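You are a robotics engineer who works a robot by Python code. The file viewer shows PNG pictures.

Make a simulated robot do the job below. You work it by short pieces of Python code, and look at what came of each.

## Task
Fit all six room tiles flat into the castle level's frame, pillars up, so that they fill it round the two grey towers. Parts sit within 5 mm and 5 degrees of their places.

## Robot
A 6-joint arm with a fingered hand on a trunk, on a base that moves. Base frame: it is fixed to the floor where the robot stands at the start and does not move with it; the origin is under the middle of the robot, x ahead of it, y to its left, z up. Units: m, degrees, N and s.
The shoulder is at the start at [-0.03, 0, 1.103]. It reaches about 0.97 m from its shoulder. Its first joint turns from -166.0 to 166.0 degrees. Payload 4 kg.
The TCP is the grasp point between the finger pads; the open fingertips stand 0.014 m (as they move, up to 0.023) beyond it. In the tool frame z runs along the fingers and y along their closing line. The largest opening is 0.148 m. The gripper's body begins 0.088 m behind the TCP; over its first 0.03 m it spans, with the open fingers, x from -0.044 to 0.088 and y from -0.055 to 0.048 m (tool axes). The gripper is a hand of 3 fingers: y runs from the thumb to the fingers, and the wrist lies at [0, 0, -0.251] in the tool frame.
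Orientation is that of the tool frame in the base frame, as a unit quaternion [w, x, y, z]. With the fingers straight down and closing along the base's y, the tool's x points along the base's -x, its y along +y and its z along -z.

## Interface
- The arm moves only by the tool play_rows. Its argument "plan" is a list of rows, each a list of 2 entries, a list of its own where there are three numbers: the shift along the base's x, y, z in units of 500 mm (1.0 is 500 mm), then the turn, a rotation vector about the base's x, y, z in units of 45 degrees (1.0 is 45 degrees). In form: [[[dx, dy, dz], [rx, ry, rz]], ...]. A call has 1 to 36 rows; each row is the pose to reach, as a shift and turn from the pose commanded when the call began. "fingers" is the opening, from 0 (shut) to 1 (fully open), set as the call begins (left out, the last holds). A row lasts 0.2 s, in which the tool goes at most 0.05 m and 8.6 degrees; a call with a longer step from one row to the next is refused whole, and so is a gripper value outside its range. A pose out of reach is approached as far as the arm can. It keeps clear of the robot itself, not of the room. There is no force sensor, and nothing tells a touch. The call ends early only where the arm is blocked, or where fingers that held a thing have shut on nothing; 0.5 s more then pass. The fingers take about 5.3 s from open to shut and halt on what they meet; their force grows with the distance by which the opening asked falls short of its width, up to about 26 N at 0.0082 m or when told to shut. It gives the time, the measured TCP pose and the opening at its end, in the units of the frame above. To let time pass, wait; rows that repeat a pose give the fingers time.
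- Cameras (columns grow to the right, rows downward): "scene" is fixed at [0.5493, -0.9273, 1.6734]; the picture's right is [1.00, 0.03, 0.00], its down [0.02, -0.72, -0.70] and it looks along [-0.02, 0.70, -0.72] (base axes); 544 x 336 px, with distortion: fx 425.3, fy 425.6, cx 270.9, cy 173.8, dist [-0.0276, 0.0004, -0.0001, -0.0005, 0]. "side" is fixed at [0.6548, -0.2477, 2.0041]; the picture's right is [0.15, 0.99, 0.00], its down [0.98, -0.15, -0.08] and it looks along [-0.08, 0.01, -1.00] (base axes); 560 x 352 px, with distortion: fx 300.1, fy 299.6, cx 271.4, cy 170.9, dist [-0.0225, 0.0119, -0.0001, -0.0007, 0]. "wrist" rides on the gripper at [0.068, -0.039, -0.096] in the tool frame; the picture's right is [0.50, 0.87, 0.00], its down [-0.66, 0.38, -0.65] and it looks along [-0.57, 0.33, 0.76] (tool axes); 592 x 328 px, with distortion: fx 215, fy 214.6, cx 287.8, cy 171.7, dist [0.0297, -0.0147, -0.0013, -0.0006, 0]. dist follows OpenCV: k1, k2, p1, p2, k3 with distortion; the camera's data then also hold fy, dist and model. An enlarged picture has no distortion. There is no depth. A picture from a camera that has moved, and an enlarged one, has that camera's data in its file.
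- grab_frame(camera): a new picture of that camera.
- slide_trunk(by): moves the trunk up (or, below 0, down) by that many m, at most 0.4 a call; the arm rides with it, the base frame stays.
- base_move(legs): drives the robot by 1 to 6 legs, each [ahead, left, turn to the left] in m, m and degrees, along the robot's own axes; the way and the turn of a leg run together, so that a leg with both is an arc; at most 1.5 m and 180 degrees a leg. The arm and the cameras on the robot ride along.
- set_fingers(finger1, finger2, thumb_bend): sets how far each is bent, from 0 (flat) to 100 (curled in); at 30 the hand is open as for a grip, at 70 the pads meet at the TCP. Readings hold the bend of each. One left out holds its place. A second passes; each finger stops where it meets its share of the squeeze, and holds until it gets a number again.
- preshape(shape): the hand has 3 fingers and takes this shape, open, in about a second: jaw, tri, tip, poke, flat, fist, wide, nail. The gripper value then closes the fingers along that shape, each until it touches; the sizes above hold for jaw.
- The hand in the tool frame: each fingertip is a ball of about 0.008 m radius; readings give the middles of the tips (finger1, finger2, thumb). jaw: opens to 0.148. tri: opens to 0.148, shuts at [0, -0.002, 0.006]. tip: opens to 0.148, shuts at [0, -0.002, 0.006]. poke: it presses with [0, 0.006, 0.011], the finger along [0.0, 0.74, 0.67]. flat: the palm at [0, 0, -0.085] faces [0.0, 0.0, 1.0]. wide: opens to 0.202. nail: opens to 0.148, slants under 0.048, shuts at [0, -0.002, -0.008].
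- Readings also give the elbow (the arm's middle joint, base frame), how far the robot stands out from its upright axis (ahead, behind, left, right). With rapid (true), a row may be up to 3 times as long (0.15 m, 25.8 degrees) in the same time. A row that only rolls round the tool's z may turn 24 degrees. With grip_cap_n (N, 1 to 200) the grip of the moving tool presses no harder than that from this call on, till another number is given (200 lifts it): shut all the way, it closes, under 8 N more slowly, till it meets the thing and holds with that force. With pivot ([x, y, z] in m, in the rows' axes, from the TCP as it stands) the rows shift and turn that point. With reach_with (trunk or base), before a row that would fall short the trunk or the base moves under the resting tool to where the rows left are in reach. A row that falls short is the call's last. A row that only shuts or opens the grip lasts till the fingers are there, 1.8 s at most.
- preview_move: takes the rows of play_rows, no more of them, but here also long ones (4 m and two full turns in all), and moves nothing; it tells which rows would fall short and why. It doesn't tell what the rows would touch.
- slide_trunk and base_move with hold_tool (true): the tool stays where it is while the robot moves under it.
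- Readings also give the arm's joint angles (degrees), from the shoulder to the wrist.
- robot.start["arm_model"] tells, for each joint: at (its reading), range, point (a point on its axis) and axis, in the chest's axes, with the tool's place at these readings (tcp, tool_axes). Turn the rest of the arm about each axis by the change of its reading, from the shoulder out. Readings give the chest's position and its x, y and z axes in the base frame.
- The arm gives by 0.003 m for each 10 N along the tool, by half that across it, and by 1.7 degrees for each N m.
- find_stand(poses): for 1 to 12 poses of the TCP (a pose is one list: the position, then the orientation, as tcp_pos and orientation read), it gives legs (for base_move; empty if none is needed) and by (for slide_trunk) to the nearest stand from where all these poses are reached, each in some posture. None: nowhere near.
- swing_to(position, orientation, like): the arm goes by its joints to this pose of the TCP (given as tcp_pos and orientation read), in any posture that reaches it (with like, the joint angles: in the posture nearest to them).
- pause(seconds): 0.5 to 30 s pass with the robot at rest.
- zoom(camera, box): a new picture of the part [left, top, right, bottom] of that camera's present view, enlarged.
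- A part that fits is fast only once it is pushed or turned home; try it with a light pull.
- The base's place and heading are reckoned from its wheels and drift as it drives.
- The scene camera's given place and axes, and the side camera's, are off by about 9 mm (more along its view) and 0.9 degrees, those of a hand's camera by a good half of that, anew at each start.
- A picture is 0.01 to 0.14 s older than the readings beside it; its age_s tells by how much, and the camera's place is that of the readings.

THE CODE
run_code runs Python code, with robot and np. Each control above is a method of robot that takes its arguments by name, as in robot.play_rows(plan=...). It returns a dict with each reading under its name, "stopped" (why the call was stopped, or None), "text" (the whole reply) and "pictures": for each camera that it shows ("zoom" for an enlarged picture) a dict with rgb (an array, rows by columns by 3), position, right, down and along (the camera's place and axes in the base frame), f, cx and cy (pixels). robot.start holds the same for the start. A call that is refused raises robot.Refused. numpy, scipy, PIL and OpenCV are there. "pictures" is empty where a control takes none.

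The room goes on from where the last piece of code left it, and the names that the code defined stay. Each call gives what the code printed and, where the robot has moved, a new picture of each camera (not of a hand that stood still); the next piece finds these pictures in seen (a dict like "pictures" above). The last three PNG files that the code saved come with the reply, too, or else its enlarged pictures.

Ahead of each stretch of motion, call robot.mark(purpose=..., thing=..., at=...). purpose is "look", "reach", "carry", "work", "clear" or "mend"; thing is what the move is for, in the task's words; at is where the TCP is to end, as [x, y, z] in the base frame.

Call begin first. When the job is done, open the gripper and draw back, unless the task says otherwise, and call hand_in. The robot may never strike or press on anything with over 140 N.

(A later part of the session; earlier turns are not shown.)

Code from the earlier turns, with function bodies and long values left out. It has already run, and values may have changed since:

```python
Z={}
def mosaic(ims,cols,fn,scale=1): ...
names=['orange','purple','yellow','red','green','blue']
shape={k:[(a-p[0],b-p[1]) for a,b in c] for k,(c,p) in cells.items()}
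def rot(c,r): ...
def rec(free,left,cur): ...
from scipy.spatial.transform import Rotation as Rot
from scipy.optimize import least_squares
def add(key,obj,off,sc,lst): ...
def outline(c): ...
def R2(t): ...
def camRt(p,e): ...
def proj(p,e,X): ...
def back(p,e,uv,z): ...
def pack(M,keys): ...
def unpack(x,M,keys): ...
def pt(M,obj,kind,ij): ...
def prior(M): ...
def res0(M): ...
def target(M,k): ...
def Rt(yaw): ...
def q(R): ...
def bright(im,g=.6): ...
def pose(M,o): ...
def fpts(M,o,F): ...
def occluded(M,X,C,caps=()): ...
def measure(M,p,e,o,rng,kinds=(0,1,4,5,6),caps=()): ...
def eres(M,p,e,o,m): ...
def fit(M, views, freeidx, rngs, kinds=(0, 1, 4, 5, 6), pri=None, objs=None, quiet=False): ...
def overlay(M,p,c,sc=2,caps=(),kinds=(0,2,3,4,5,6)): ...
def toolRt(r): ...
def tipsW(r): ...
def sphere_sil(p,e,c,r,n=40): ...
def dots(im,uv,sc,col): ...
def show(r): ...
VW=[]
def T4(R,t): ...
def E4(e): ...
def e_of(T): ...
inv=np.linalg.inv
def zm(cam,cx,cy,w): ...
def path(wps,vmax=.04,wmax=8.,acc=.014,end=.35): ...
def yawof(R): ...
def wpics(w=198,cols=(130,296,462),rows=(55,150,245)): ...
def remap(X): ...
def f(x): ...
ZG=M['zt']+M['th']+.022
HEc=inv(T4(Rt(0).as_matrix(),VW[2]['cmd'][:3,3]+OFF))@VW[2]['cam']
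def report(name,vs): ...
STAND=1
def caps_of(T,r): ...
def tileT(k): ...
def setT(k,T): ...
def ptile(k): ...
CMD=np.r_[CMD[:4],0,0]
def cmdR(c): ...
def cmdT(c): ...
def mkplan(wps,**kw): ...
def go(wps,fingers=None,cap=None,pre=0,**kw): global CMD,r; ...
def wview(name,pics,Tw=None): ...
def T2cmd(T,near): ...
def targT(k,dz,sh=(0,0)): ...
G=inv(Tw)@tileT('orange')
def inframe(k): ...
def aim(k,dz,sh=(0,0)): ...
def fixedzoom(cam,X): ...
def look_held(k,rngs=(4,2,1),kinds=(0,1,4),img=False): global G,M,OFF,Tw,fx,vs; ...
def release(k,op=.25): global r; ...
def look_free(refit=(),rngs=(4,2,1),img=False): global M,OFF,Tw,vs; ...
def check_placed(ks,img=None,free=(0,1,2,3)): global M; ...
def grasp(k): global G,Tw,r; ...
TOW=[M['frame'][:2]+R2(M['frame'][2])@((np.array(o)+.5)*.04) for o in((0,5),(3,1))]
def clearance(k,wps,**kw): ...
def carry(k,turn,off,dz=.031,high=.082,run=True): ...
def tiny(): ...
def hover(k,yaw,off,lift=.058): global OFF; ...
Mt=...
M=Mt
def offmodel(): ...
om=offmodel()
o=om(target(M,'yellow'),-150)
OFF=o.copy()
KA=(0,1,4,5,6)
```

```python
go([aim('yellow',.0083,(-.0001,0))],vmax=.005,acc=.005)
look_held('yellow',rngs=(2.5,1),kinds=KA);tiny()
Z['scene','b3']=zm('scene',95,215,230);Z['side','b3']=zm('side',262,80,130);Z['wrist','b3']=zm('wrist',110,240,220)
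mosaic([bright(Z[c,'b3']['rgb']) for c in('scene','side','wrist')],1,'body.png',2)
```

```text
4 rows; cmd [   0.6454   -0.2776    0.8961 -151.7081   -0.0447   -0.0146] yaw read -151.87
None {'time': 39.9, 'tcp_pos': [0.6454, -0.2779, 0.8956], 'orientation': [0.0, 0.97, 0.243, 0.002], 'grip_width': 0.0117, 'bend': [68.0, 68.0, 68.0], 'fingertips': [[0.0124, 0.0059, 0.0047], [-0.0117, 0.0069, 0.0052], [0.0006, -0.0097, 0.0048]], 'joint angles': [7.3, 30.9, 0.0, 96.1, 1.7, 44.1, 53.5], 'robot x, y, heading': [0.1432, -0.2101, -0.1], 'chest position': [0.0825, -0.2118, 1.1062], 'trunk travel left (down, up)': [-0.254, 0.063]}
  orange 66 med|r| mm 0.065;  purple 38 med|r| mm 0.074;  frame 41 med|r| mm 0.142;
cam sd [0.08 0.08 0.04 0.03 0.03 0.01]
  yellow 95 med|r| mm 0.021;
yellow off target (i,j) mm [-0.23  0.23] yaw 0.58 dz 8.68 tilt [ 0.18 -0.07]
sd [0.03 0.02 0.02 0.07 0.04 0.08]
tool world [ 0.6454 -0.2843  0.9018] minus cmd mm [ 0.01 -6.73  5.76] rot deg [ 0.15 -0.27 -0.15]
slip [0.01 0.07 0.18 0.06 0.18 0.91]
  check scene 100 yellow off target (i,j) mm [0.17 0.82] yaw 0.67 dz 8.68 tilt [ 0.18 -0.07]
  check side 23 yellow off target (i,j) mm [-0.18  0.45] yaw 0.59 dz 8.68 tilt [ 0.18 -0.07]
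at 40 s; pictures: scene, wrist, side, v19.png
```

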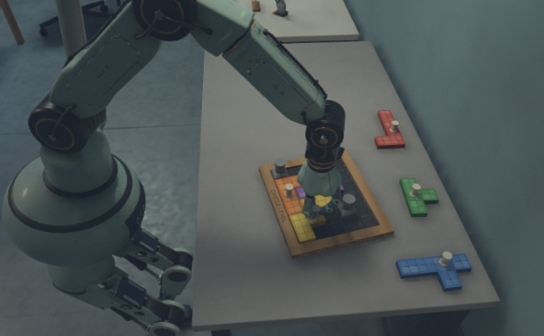

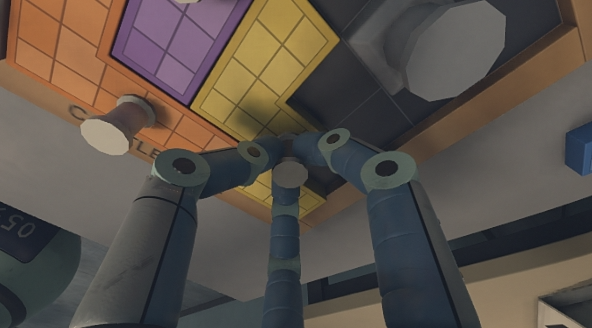

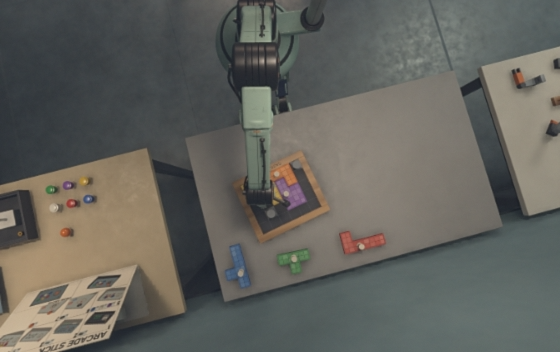

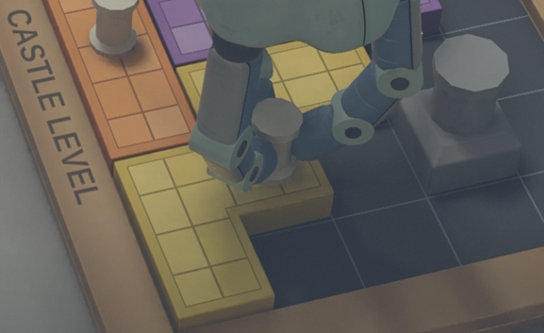

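View /workdir/runs/start0/body.png

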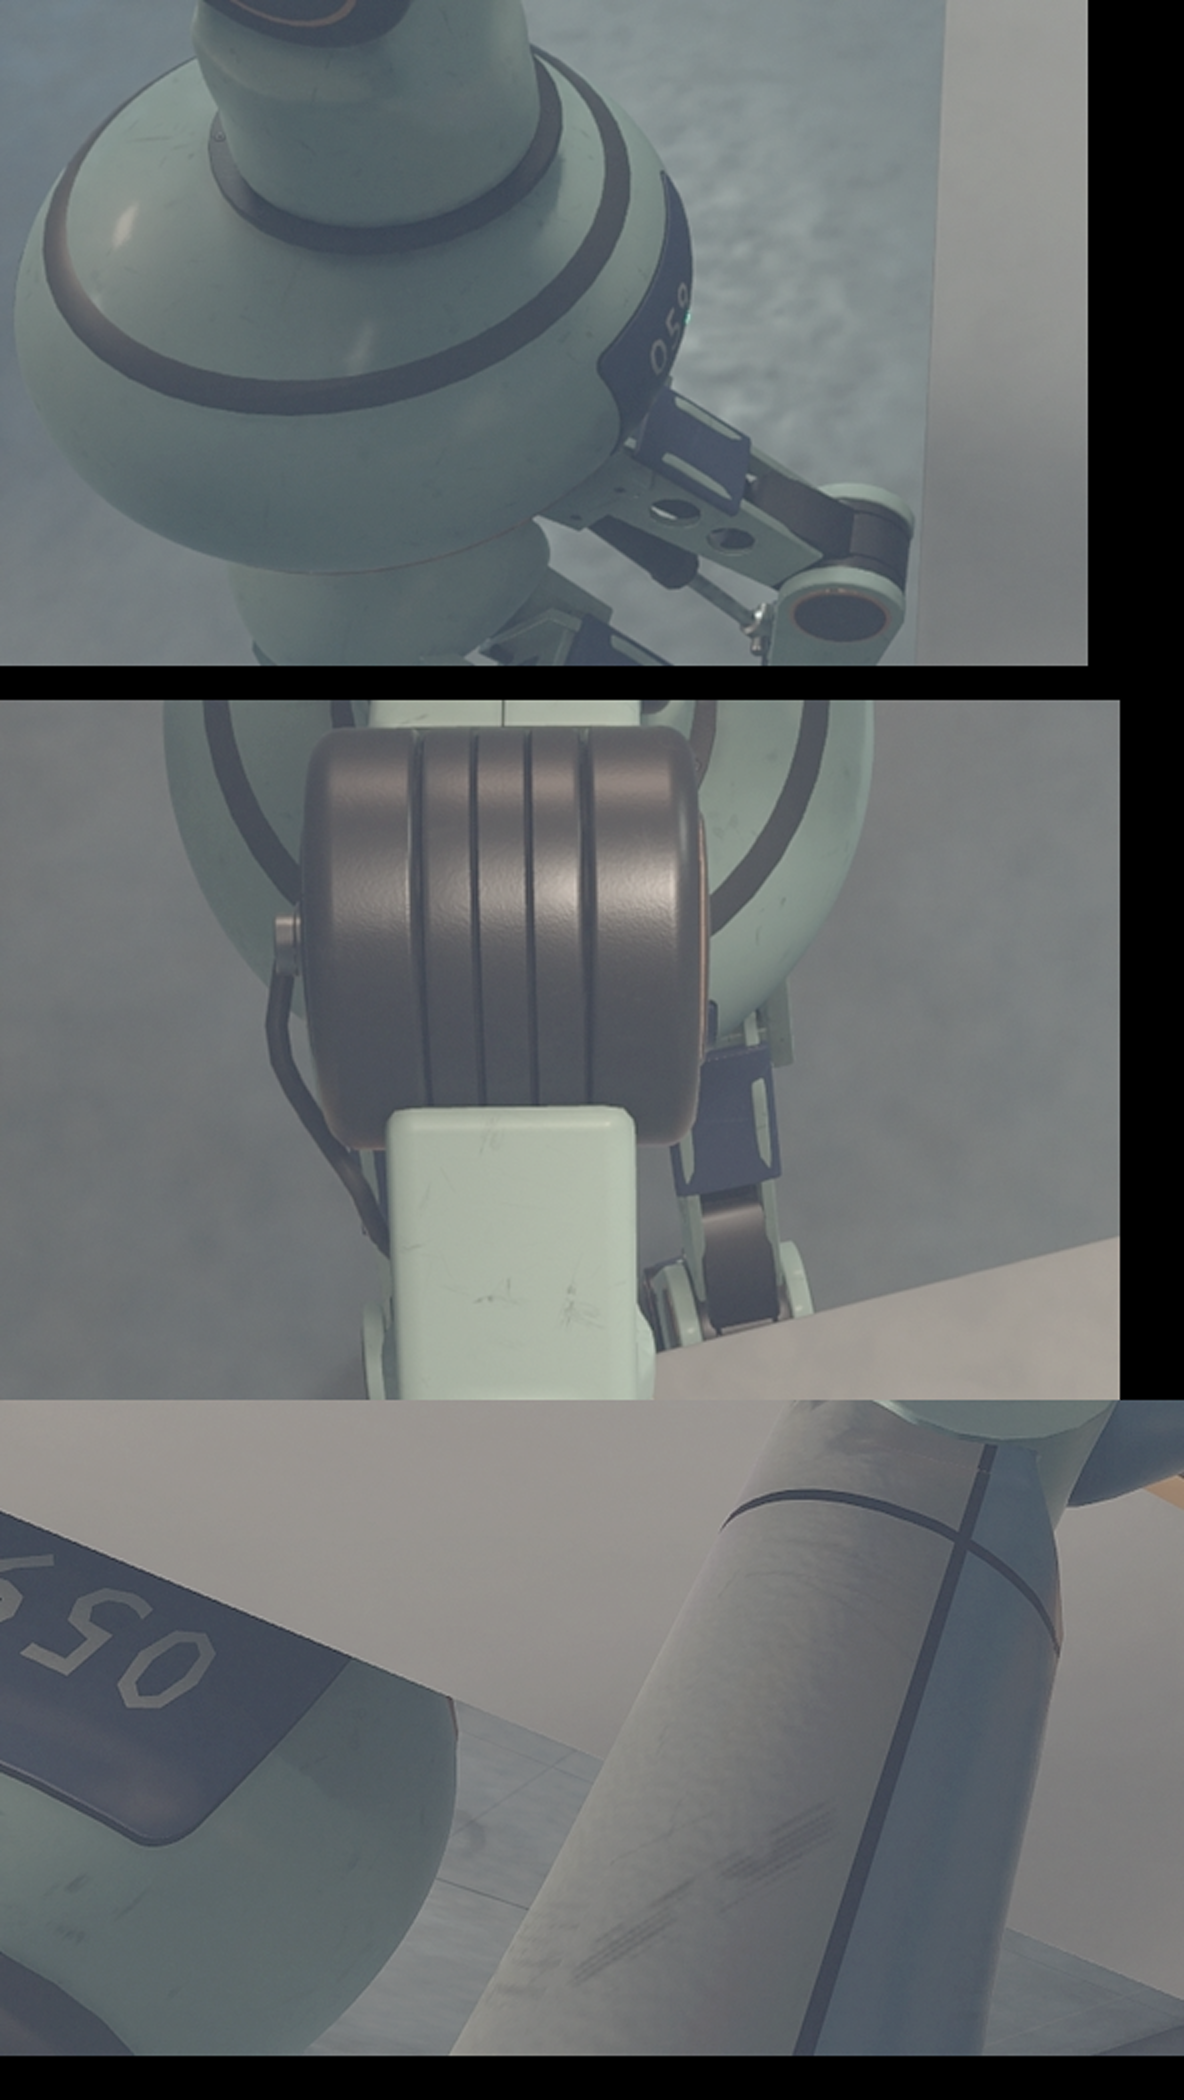

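```python
def ray(p,e,uv):
    R,t=camRt(p,e);d=R@np.array([(uv[0]-p['cx'])/p['f'],(uv[1]-p['cy'])/p['f'],1]);return t,d/np.linalg.norm(d)
def tri(rs):
    A=sum(np.eye(3)-np.outer(d,d) for t,d in rs);b=sum((np.eye(3)-np.outer(d,d))@t for t,d in rs);return np.linalg.solve(A,b)
wk=VW[-1]['key']
for a,b in[((657,352),(167,268)),((672,325),(72,233)),((598,365),(152,445))]:
    print(tri([ray(Z['scene','b3'],M['scene'],np.array(a)/2),ray(Z['wrist','b3'],M[wk],np.array(b)/2)]))
E=[back(Z['scene','b3'],M['scene'],np.array(u)/2,M['zt']) for u in[(946,0),(916,660)]];print(E)
# ellipsoid from silhouettes
sil=[ray(Z['scene','b3'],M['scene'],np.array(u)/2) for u in[(665,170),(688,235),(693,280),(680,350),(620,450),(535,517),(400,565),(300,573),(200,555),(80,470),(17,330),(25,235)]]
sil+=[ray(Z['side','b3'],M['side'],(np.array(u)-[0,700])/2) for u in[(163,730),(185,880),(240,985),(873,740),(850,870),(790,975)]]
sil+=[(t+[.143,-.21,0],d) for t,d in[ray(Z['side','body'],M['side'],np.array(u)/2) for u in[(510,260),(570,267),(640,255),(700,222),(440,232)]]]
ax=np.array([.151,0,.9885])
def f(x):
    o=[]
    S=(np.eye(3)-np.outer(ax,ax))/x[3]+np.outer(ax,ax)/x[4]
    for t,d in sil:
        a=S@(t-x[:3]);b=S@d;b=b/np.linalg.norm(b);o.append((np.linalg.norm(a-(a@b)*b)-1)*x[3])
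    return o
s=least_squares(f,[.05,-.21,.8,.17,.14]);print(s.x,np.round(s.fun*1e3,1))
# reach test straight ahead
for d in(.66,.68,.69,.70,.71,.72):
    g=np.array([.112+d,-.212,.97,CMD[3],0,0])
    print(d,robot.preview_move(plan=[[[0,0,.15],[0,0,0]],[[float(v) for v in(g-CMD)[:3]/.5],[0,0,0]]])['text'][:260].replace('\n',' | '))
```

```text
[ 0.206  -0.2504  0.8102]
[ 0.2094 -0.2304  0.8114]
[ 0.1889 -0.2821  0.8431]
[array([ 0.3371, -0.0082,  0.8561]), array([ 0.3824, -0.4592,  0.8561])]
[ 0.0445 -0.2149  0.8252  0.1704  0.1194] [-3.3 -2.8 -1.6 -1.3 -0.7 -0.9 -1.7 -0.5  0.3 -2.7 -0.4  3.5 -3.5  0.4  3.9  0.9  0.6 -0.7  1.1  0.9  2.   2.1  4.4]
0.66 every row is in reach | fingertips at the last pose, as now bent (base frame): [[0.785, -0.212, 0.965], [0.766, -0.223, 0.965], [0.767, -0.203, 0.965]]
0.68 every row is in reach | fingertips at the last pose, as now bent (base frame): [[0.805, -0.212, 0.965], [0.786, -0.223, 0.965], [0.787, -0.203, 0.965]]
0.69 every row is in reach | fingertips at the last pose, as now bent (base frame): [[0.815, -0.212, 0.965], [0.796, -0.223, 0.965], [0.797, -0.203, 0.965]]
0.7 every row is in reach | fingertips at the last pose, as now bent (base frame): [[0.825, -0.212, 0.965], [0.806, -0.223, 0.965], [0.807, -0.203, 0.965]]
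0.71 every row is in reach | fingertips at the last pose, as now bent (base frame): [[0.835, -0.212, 0.965], [0.816, -0.223, 0.965], [0.817, -0.203, 0.965]]
0.72 would fall short: row 2 (row 2: the arm is stretched; short by 0.005 m and 0.0 degrees; the last pose is in reach with the trunk moved by 0.05 m; with reach_with the robot looks for a place from which the rows are in reach) | fingertips at the last pose, as now
at 40 s; pictures: scene, wrist, side
```

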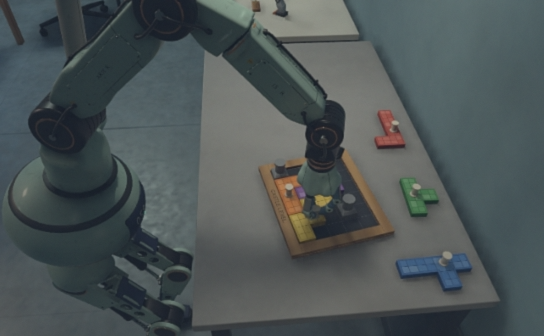

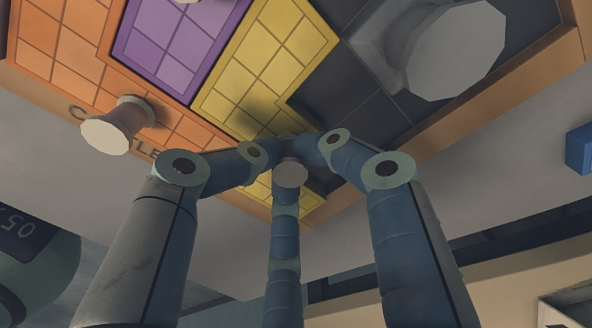

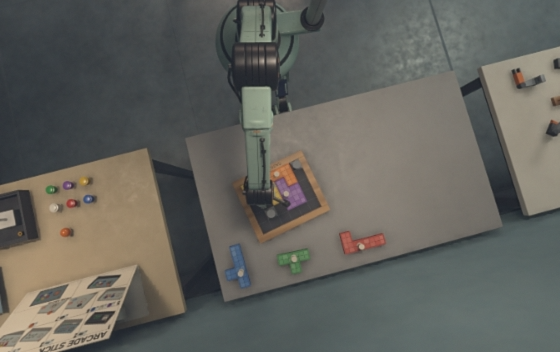

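```python
release('yellow')
u=CMD+[0,0,.068,0,0,0];u[4:]=0
go([u],vmax=.03,acc=.014)
robot.mark(purpose='reach',thing='red room tile',at=[0.89,0.049,0.889])
r=robot.base_move(legs=[[0.121,-0.007,5.5]]);print(r['text'])
```

```text
None {'time': 41.0, 'tcp_pos': [0.6449, -0.2787, 0.8963], 'orientation': [0.0, 0.97, 0.243, 0.002], 'grip_width': 0.0361, 'bend': [60.0, 60.0, 61.0], 'fingertips': [[0.0227, 0.0143, 0.0061], [-0.0233, 0.0138, 0.0064], [0.0, -0.0256, 0.0064]], 'joint angles': [7.3, 31.0, 0.0, 96.1, 1.7, 44.1, 53.5], 'robot x, y, heading': [0.1432, -0.2101, -0.1], 'chest position': [0.0827, -0.2118, 1.1062], 'trunk travel left (down, up)': [-0.254, 0.063]}
5 rows; cmd [   0.6454   -0.2776    0.9641 -151.7081    0.        0.    ] yaw read -151.98
None {'time': 42.5, 'tcp_pos': [0.6465, -0.2781, 0.965], 'orientation': [-0.001, 0.97, 0.242, -0.001], 'grip_width': 0.0367, 'bend': [60.0, 60.0, 60.0], 'fingertips': [[0.0227, 0.0143, 0.0061], [-0.0233, 0.0138, 0.0064], [-0.0005, -0.0264, 0.0071]], 'joint angles': [7.3, 25.2, 0.0, 93.4, 1.4, 52.9, 53.8], 'robot x, y, heading': [0.1432, -0.2101, -0.1], 'chest position': [0.0827, -0.2118, 1.1062], 'trunk travel left (down, up)': [-0.254, 0.063]}
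time: 44.0
tcp_pos: [0.7703, -0.2295, 0.9635]
orientation: [-0.001, 0.957, 0.289, -0.001]
grip_width: 0.0367
shape: jaw
bend: [60.0, 60.0, 60.0]
fingertips: [[0.0227, 0.0143, 0.0061], [-0.0233, 0.0138, 0.0064], [-0.0005, -0.0264, 0.0071]]
joint angles: [7.3, 25.1, 0.0, 93.4, 1.4, 52.9, 53.8]
elbow: [0.4738, -0.2211, 1.3955]
trunk travel left (down, up): [-0.254, 0.063]
robot x, y, heading: [0.2633, -0.2147, 5.6]
stands out: [0.571, 0.29, 0.36, 0.26]
chest position: [0.2038, -0.2203, 1.108]
chest axes: [[0.9838, 0.0959, -0.1516], [-0.097, 0.9953, 0.0001], [0.1509, 0.0146, 0.9884]]
at 44 s; pictures: scene, wrist, side
```

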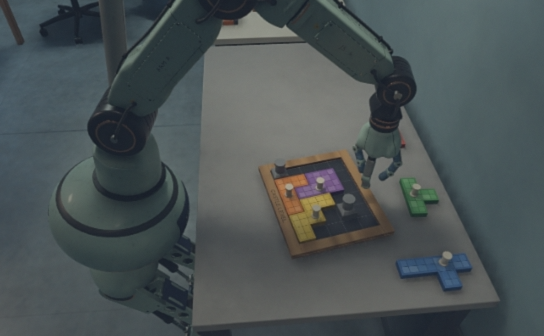

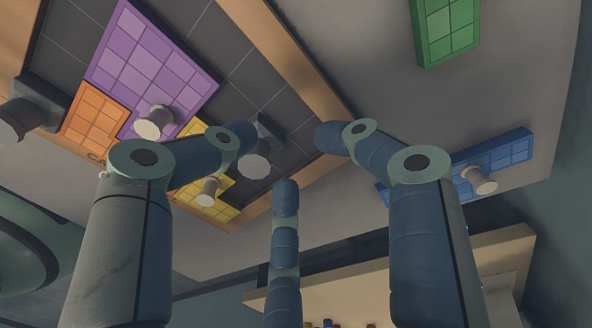

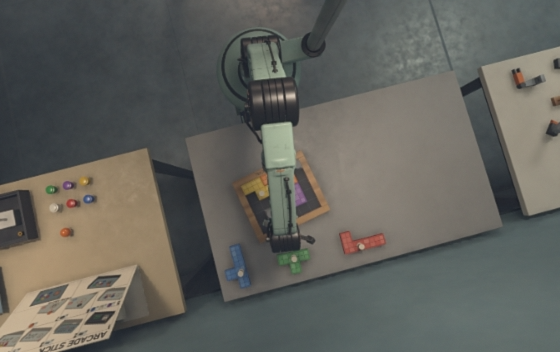

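```python
STAND=2
# commanded pose carried along by the odometry
p0=np.array([.1432,-.2101]);p1=np.array(r['robot x, y, heading'][:2]);dh=np.degrees(np.arctan2(.0965,.9953))
pc=p1+R2(np.radians(dh))@(CMD[:2]-p0);print(pc,r['tcp_pos'],CMD[3]+dh,yawof(toolRt(r)[0]))
CMD=np.r_[(pc+r['tcp_pos'][:2])/2,CMD[2],CMD[3]+dh,0,0]
check_placed(['yellow','purple','orange'],'p3.png')
for k in['yellow','purple','orange']:M[k][3]=.00895
look_free(rngs=(7,4,2,1),img=True)
for k,y in(('red',CMD[3]),('green',-45),('blue',-220)):
    g=np.r_[np.r_[M[k][:2],ZG+.06]-OFF,y,0,0]
    print(k,g,robot.preview_move(plan=[[[float(v) for v in(g-CMD)[:3]/.5],[0,0,float(y-CMD[3])/45]]])['text'][:200].replace('\n',' | '))
```

```text
[ 0.7697 -0.2334] [0.7703, -0.2295, 0.9635] -146.17022389081828 -146.392999459379
  orange 342 med|r| mm 0.038;  purple 430 med|r| mm 0.061;  yellow 574 med|r| mm 0.048;  frame 469 med|r| mm 0.124;
yellow off target (i,j) mm [0.06 0.46] yaw 0.62 dz 9.00 tilt [0. 0.]
purple off target (i,j) mm [-0.61  0.04] yaw -0.08 dz 9.39 tilt [0. 0.]
orange off target (i,j) mm [-0.62  0.  ] yaw 0.02 dz 9.15 tilt [0. 0.]
picture shifts (mrad) [array([-0.03, -0.06]), array([0., 0.]), array([ 0.13, -0.01]), array([0.02, 0.02]), array([ 0.1 , -0.06]), array([-0.17, -0.01])]
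  orange 77 med|r| mm 0.121;  purple 132 med|r| mm 0.078;  yellow 86 med|r| mm 0.082;  green 35 med|r| mm 0.075;  blue 92 med|r| mm 0.085;  frame 45 med|r| mm 0.138;
cam sd [0.04 0.04 0.02 0.01 0.01 0.  ]
tool world [ 0.7694 -0.2363  0.9687] minus cmd mm [-0.59 -4.83  4.68] rot deg [-0.05  0.15 -0.09]
red [   0.8938    0.0477    0.9494 -146.1702    0.        0.    ] every row is in reach | fingertips at the last pose, as now bent (base frame): [[0.921, 0.051, 0.943], [0.882, 0.025, 0.943], [0.879, 0.072, 0.943]]
green [  0.8988  -0.2002   0.9494 -45.       0.       0.    ] every row is in reach | fingertips at the last pose, as now bent (base frame): [[0.892, -0.172, 0.943], [0.925, -0.205, 0.943], [0.879, -0.218, 0.943]]
blue [   0.9202   -0.3986    0.9494 -220.        0.        0.    ] every row is in reach | fingertips at the last pose, as now bent (base frame): [[0.929, -0.422, 0.943], [0.893, -0.393, 0.943], [0.937, -0.376, 0.943]]
at 44 s; pictures: scene, wrist, side, p3.png, w19.png
```

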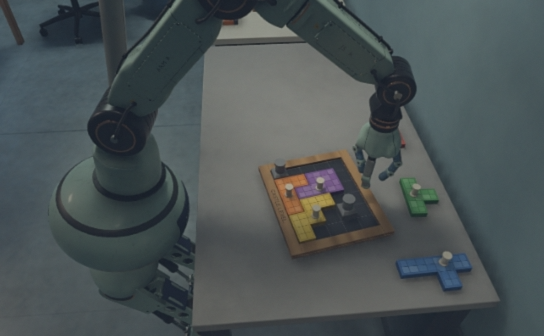

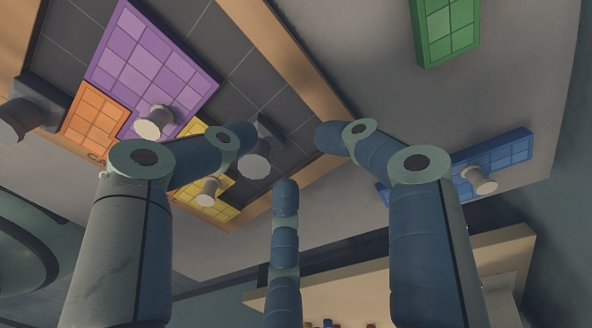

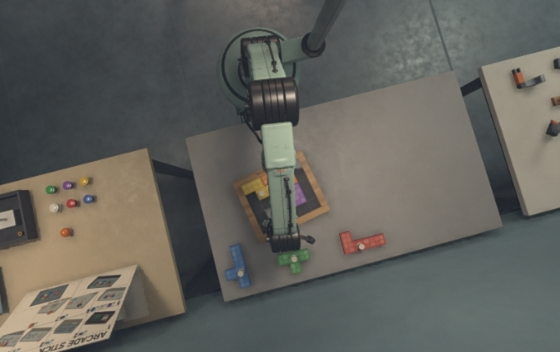

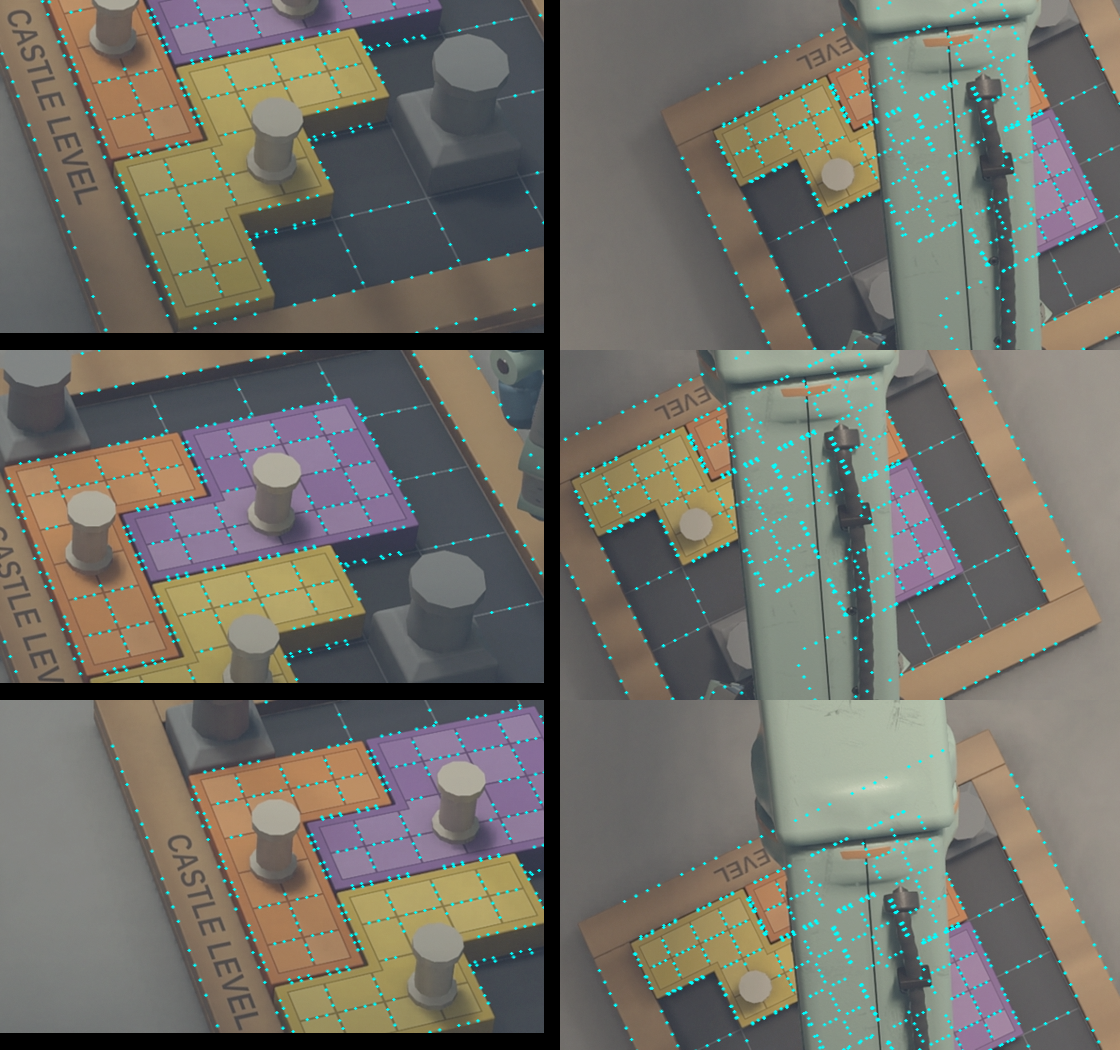

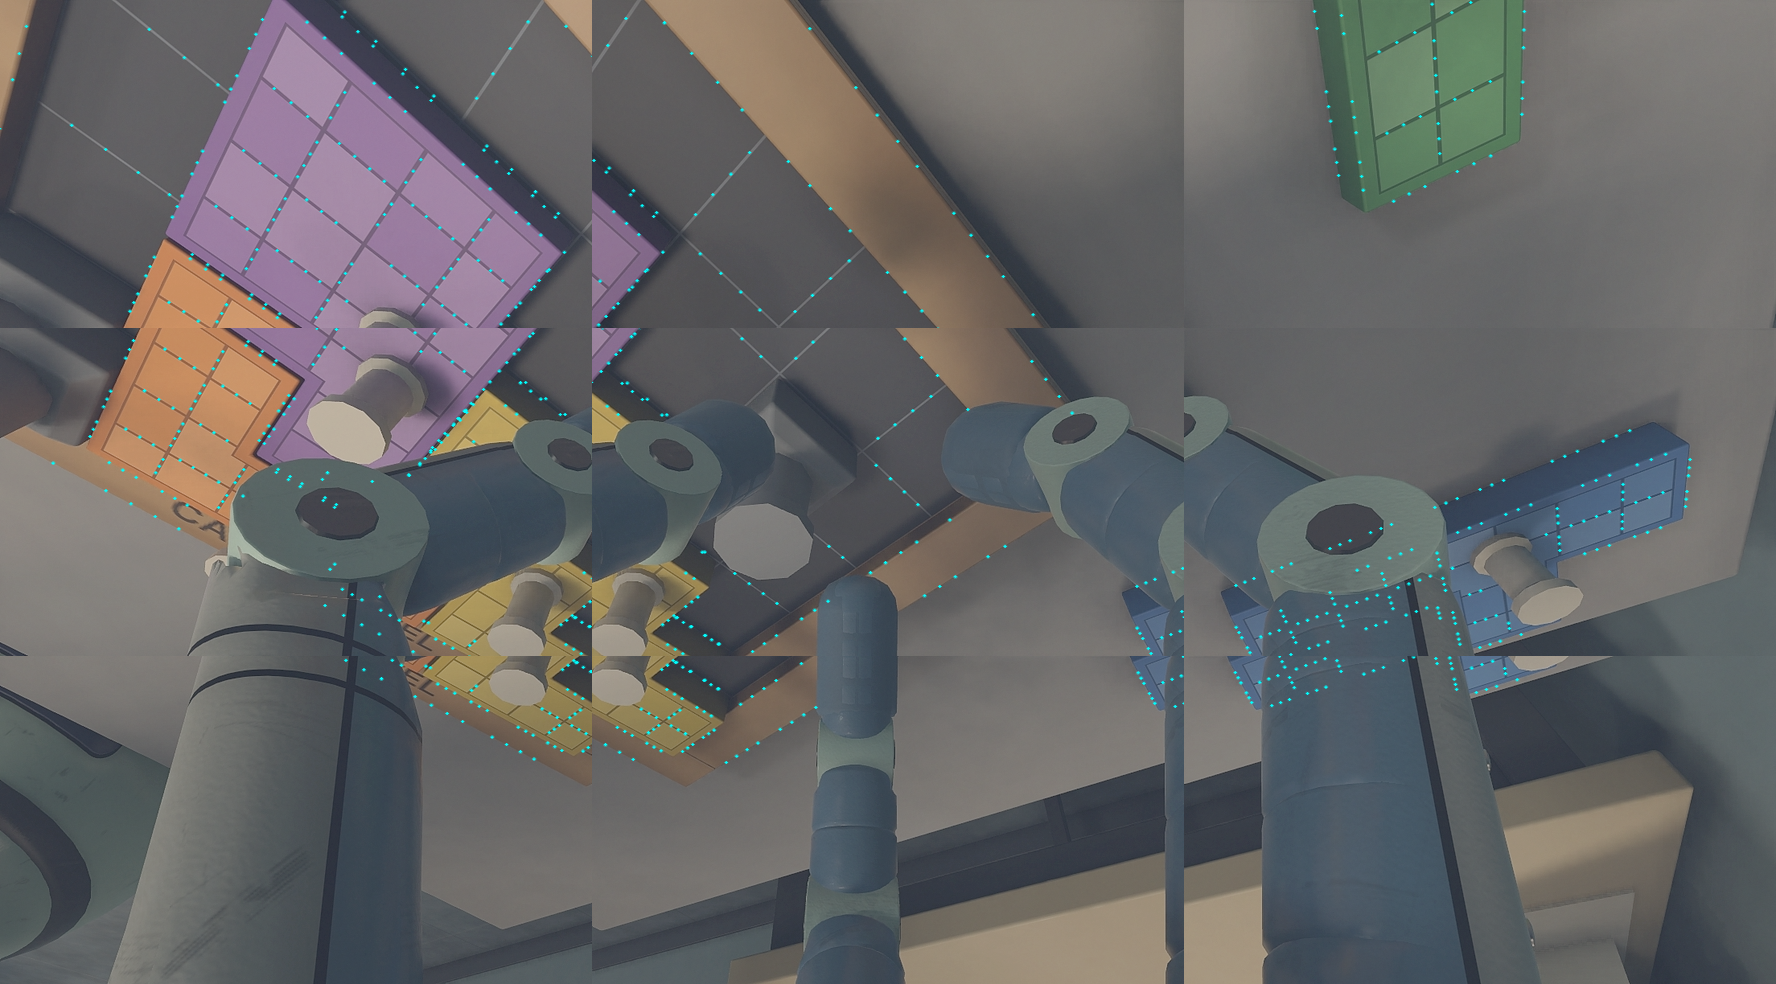

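```python
sp=robot.start['pictures']['side'];nrm=np.array([.995,.0995])
print('wall foot',[back(sp,M['side'],u,0)[:2]@nrm for u in[(190,297),(218,291),(503,217),(520,213)]],'far edge',[back(sp,M['side'],u,M['zt'])[:2]@nrm for u in[(223,302),(502,227)]],{k:M[k][:2]@nrm for k in('red','green','blue')})
hover('red',CMD[3],OFF+[.001,0,0],lift=0)
look_free(rngs=(5,2.5,1),img=True)
```

```text
wall foot [np.float64(1.1389903562994874), np.float64(1.1479856231415497), np.float64(1.1607553815198743), np.float64(1.1641347937179887)] far edge [np.float64(0.9671204050908978), np.float64(0.9661052707132064)] {'red': np.float64(0.8929855427390652), 'green': np.float64(0.8732946511939823), 'blue': np.float64(0.874859310466096)}
13 rows; cmd [   0.8928    0.0477    0.9244 -146.1702    0.        0.    ] yaw read -146.39
None {'time': 46.9, 'tcp_pos': [0.8908, 0.0507, 0.9252], 'orientation': [-0.001, 0.957, 0.289, -0.001], 'grip_width': 0.0367, 'bend': [60.0, 60.0, 60.0], 'fingertips': [[0.0227, 0.0143, 0.0061], [-0.0233, 0.0138, 0.0064], [-0.0005, -0.0264, 0.0071]], 'joint angles': [-16.9, 61.3, 0.0, 30.4, -2.5, 80.2, 79.0], 'robot x, y, heading': [0.2637, -0.2147, 5.6], 'chest position': [0.2035, -0.2202, 1.1079], 'trunk travel left (down, up)': [-0.254, 0.063]}
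  orange 63 med|r| mm 0.125;  purple 192 med|r| mm 0.131;  yellow 18 med|r| mm 0.053;  red 114 med|r| mm 0.040;  green 96 med|r| mm 0.082;  frame 40 med|r| mm 0.108;
cam sd [0.04 0.05 0.06 0.01 0.01 0.01]
tool world [0.8921 0.0416 0.9299] minus cmd mm [-0.72 -6.16  5.52] rot deg [-0.02  0.17 -0.07]
at 47 s; pictures: scene, wrist, side, w20.png
```

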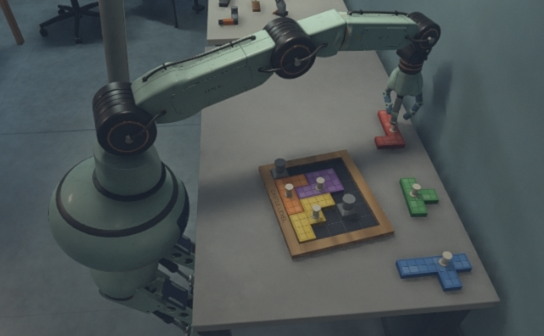

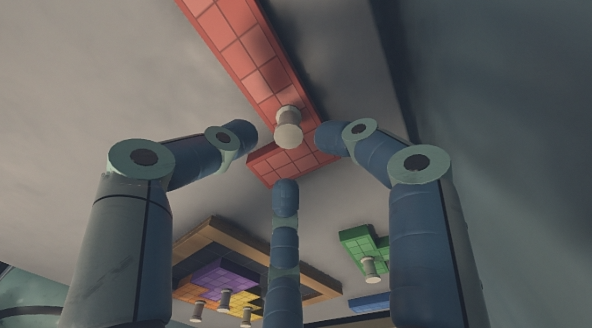

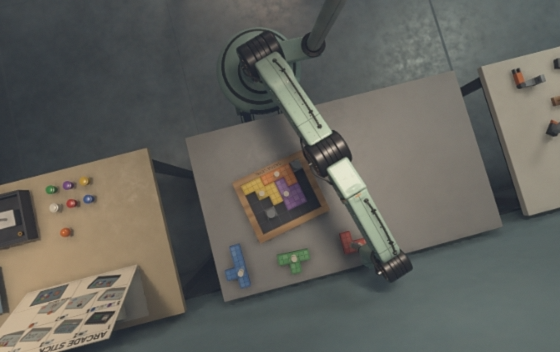

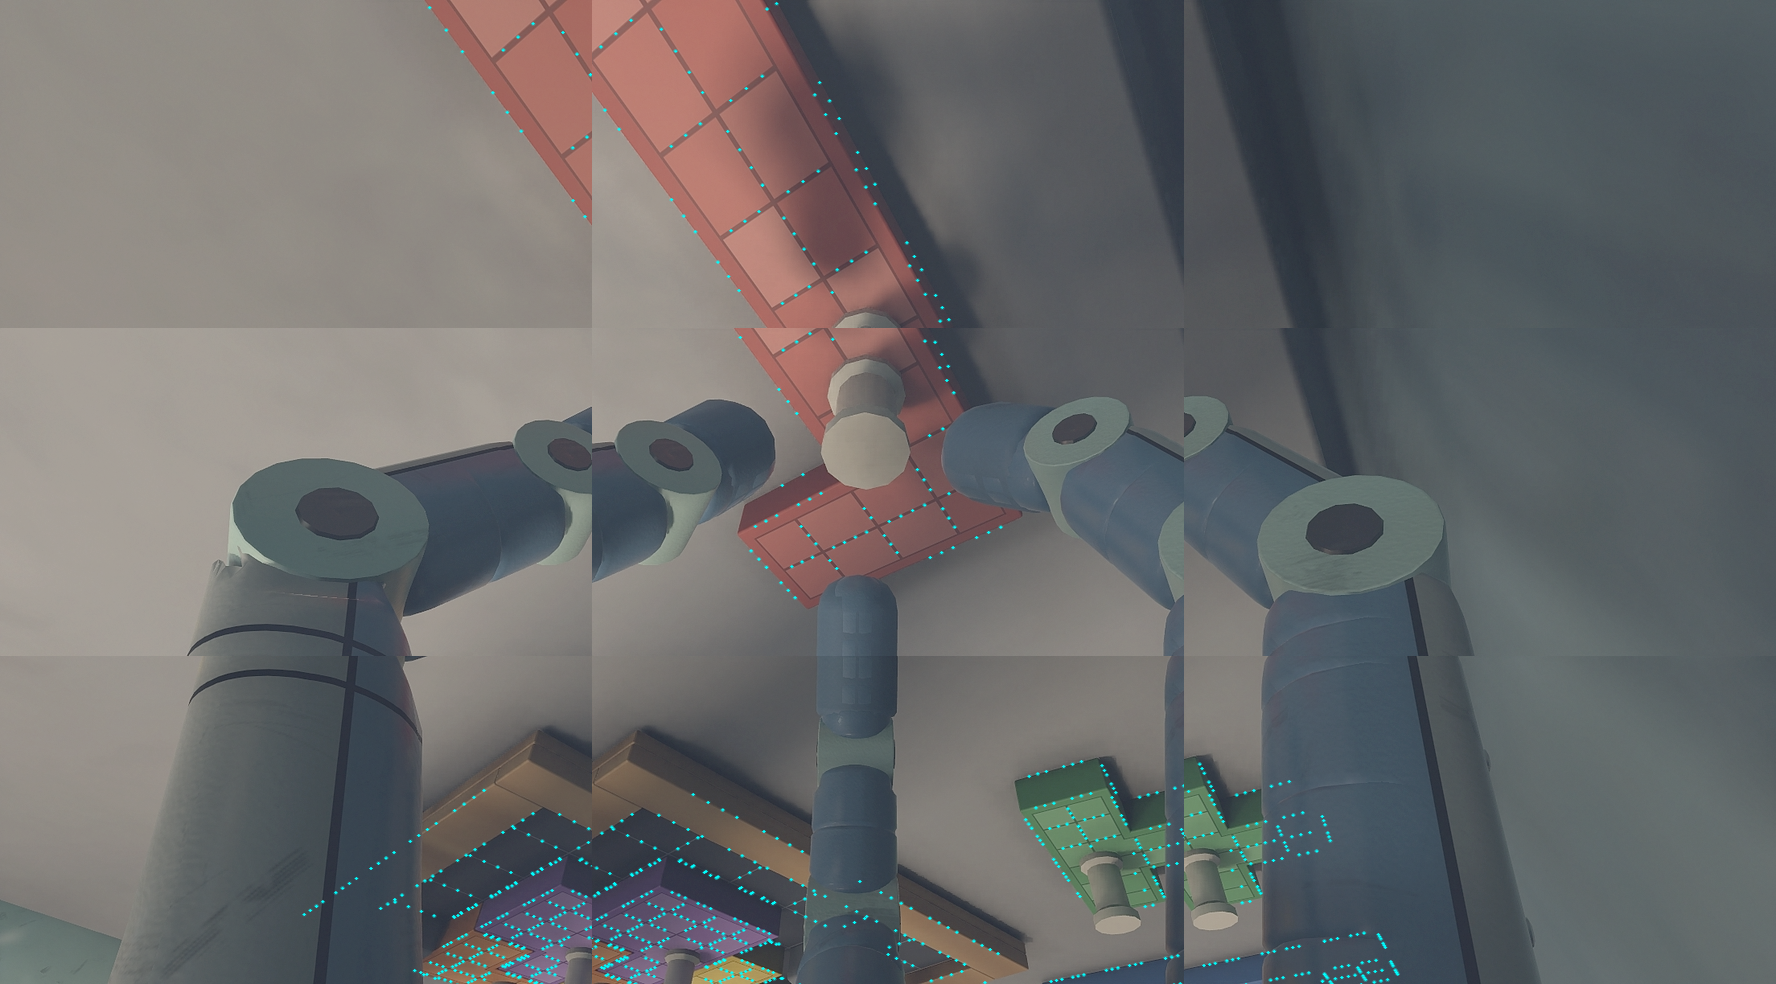

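```python
def clearance(k,wps,**kw):
    pl,_=mkplan(wps,**kw);loc=np.array([[(a+u)*.04,(b+v)*.04,-M['th']] for a,b in shape[k] for u in np.linspace(-.48,.48,7) for v in np.linspace(-.48,.48,7)])
    out=[]
    for d,rv in pl:
        T=T4((Rot.from_rotvec(np.array(rv)*45,degrees=True)*cmdR(CMD)).as_matrix(),CMD[:3]+OFF+np.array(d)*.5)@G;X=loc@T[:3,:3].T+T[:3,3];m=9
        for c,rad,top in[(t,.0155,M['zt']+.063) for t in TOW]+[(M[o][:2],.011,M['zt']+M[o][3]+.046) for o in names if o!=k]:
            m=min(m,np.hypot(np.maximum(np.linalg.norm(X[:,:2]-c,axis=1)-rad,0),np.maximum(X[:,2]-top,0)).min())
        out.append(round(m*1e3))
    return out
def carry(k,turn,off,dz=.034,high=.086,run=True,sh=(0,0),inward=.012):
    global OFF
    OFF=np.array(off)
    h=T2cmd(targT(k,dz,sh)@inv(G),CMD[3]+turn)-np.r_[off,0,0,0]
    up=CMD+[-inward,0,high,0,0,0];over=h.copy();over[2]=up[2]
    cl=clearance(k,[up,over,h],vmax=.035,acc=.01);print(h,'clear mm',cl)
    if not run: print(robot.preview_move(plan=mkplan([up,over,h],vmax=.035,acc=.01)[0])['text']);return
    assert min(cl)>=4
    robot.mark(purpose='carry',thing=k+' room tile',at=[float(h[0]),float(h[1]),float(h[2]-dz+.0085)])
    go([up,over,h],vmax=.035,acc=.01)
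grasp('red');tiny()
om=offmodel();o=om(target(M,'red'),-45);o[2]=.0045;print(o)
carry('red',102,o,run=False,sh=(.0015,0))
```

```text
4 rows; cmd [   0.8935    0.0492    0.8881 -146.1702    0.0086   -0.0856] yaw read -146.39
None {'time': 48.2, 'tcp_pos': [0.893, 0.0503, 0.8882], 'orientation': [0.0, 0.957, 0.289, -0.001], 'grip_width': 0.0367, 'bend': [60.0, 60.0, 60.0], 'fingertips': [[0.0227, 0.0143, 0.0061], [-0.0233, 0.0138, 0.0064], [-0.0005, -0.0264, 0.0071]], 'joint angles': [-16.8, 63.8, 0.0, 31.3, -2.5, 76.7, 79.1], 'robot x, y, heading': [0.2637, -0.2147, 5.6], 'chest position': [0.2035, -0.2203, 1.1079], 'trunk travel left (down, up)': [-0.254, 0.063]}
None {'time': 49.8, 'tcp_pos': [0.8931, 0.0502, 0.8879], 'orientation': [0.0, 0.957, 0.289, -0.001], 'grip_width': 0.0101, 'bend': [68.0, 67.0, 67.0], 'fingertips': [[0.0098, 0.0059, 0.0062], [-0.0124, 0.0066, 0.0059], [-0.0002, -0.012, 0.0048]], 'joint angles': [-16.8, 63.8, 0.0, 31.3, -2.5, 76.6, 79.0], 'robot x, y, heading': [0.2637, -0.2147, 5.6], 'chest position': [0.2036, -0.2203, 1.1079], 'trunk travel left (down, up)': [-0.254, 0.063]}
  green 46 med|r| mm 0.027;  frame 29 med|r| mm 0.064;
cam sd [0.64 0.36 0.24 0.07 0.1  0.05]
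  red 81 med|r| mm 0.027;
red off target (i,j) mm [249.28  84.57] yaw -103.36 dz 0.52 tilt [0.97 0.04]
sd [0.03 0.03 0.03 0.08 0.07 0.06]
tool world [0.8936 0.0427 0.8928] minus cmd mm [ 0.13 -6.47  4.76] rot deg [-0.05  0.21 -0.03]
slip [-1.47  0.95  0.28  1.01 -0.25 -1.95]
  check scene 71 red off target (i,j) mm [250.62  86.18] yaw -103.27 dz 0.52 tilt [0.97 0.04]
  check side 63 red off target (i,j) mm [249.97  85.08] yaw -103.28 dz 0.52 tilt [0.97 0.04]
[[ 0.8614  0.5078 -0.0112 -0.0006]
 [ 0.5079 -0.8613  0.0139 -0.0012]
 [-0.0026 -0.0177 -0.9998  0.0202]
 [ 0.      0.      0.      1.    ]]
offmodel [-0.001   0.0016 -0.0022  0.0008 -0.0048 -0.0062 -0.0004 -0.003  -0.0028] res 0.43
[ 0.0016 -0.0028  0.0045]
[  0.6776  -0.1045   0.9218 -42.8397   0.1491  -1.0139] clear mm [182, 182, 182, 182, 174, 164, 154, 146, 140, 135, 130, 117, 104, 76, 51, 33, 13, 7, 7, 7]
every row is in reach
fingertips at the last pose, as now bent (base frame): [[0.674, -0.092, 0.916], [0.691, -0.107, 0.916], [0.669, -0.112, 0.917]]
at 50 s; pictures: scene, wrist, side, v22.png
```

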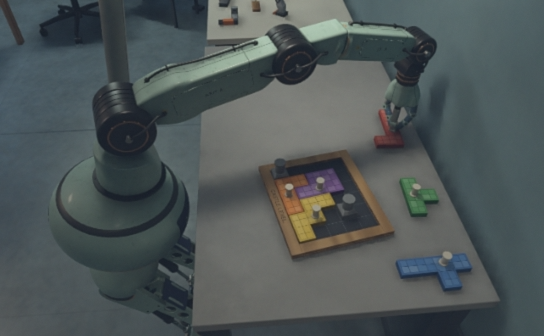

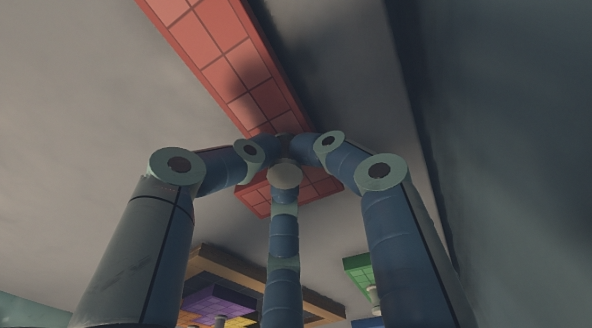

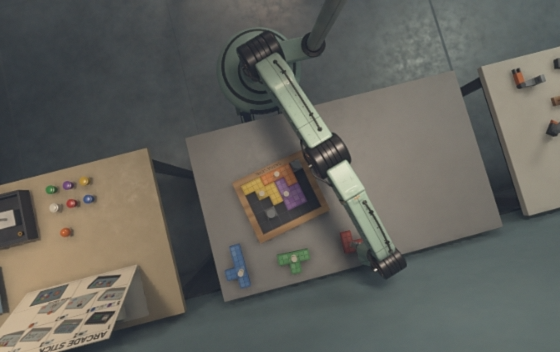

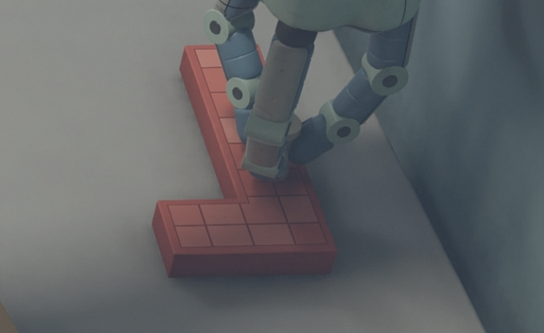

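```python
carry('red',102,o,sh=(.0015,0),inward=.004,dz=.035);look_held('red',img=True,kinds=KA,rngs=(5,2.5,1))
```

```text
[  0.6776  -0.1045   0.9228 -42.8397   0.1491  -1.0139] clear mm [182, 182, 182, 181, 172, 161, 152, 143, 136, 132, 129, 119, 105, 77, 52, 33, 14, 7, 7, 7]
20 rows; cmd [  0.6776  -0.1045   0.9228 -42.8397   0.1491  -1.0139] yaw read -42.81
None {'time': 54.3, 'tcp_pos': [0.6788, -0.1027, 0.9226], 'orientation': [0.009, 0.365, 0.931, 0.004], 'grip_width': 0.0101, 'bend': [69.0, 67.0, 67.0], 'fingertips': [[0.0095, 0.0062, 0.006], [-0.0124, 0.0066, 0.0059], [-0.0002, -0.012, 0.0048]], 'joint angles': [-9.2, 19.1, 0.0, 113.2, -2.5, 38.1, -30.5], 'robot x, y, heading': [0.2637, -0.2147, 5.6], 'chest position': [0.2037, -0.2202, 1.1079], 'trunk travel left (down, up)': [-0.254, 0.063]}
  orange 35 med|r| mm 0.118;  purple 89 med|r| mm 0.124;  yellow 61 med|r| mm 0.075;  green 65 med|r| mm 0.070;  blue 15 med|r| mm 0.083;  frame 64 med|r| mm 0.059;
cam sd [0.04 0.05 0.04 0.01 0.01 0.01]
  red 85 med|r| mm 0.031;
red off target (i,j) mm [2.08 0.18] yaw -1.41 dz 34.96 tilt [0.19 0.25]
sd [0.03 0.03 0.03 0.06 0.07 0.06]
tool world [ 0.6796 -0.1071  0.9272] minus cmd mm [ 1.96 -2.56  4.37] rot deg [-0.03 -0.1  -0.03]
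slip [ 0.04 -0.17  0.1   0.28 -0.31 -1.38]
  check scene 86 red off target (i,j) mm [2.22 0.67] yaw -1.24 dz 34.96 tilt [0.19 0.25]
  check side 58 red off target (i,j) mm [1.87 0.37] yaw -1.34 dz 34.96 tilt [0.19 0.25]
at 54 s; pictures: scene, wrist, side, w22.png
```

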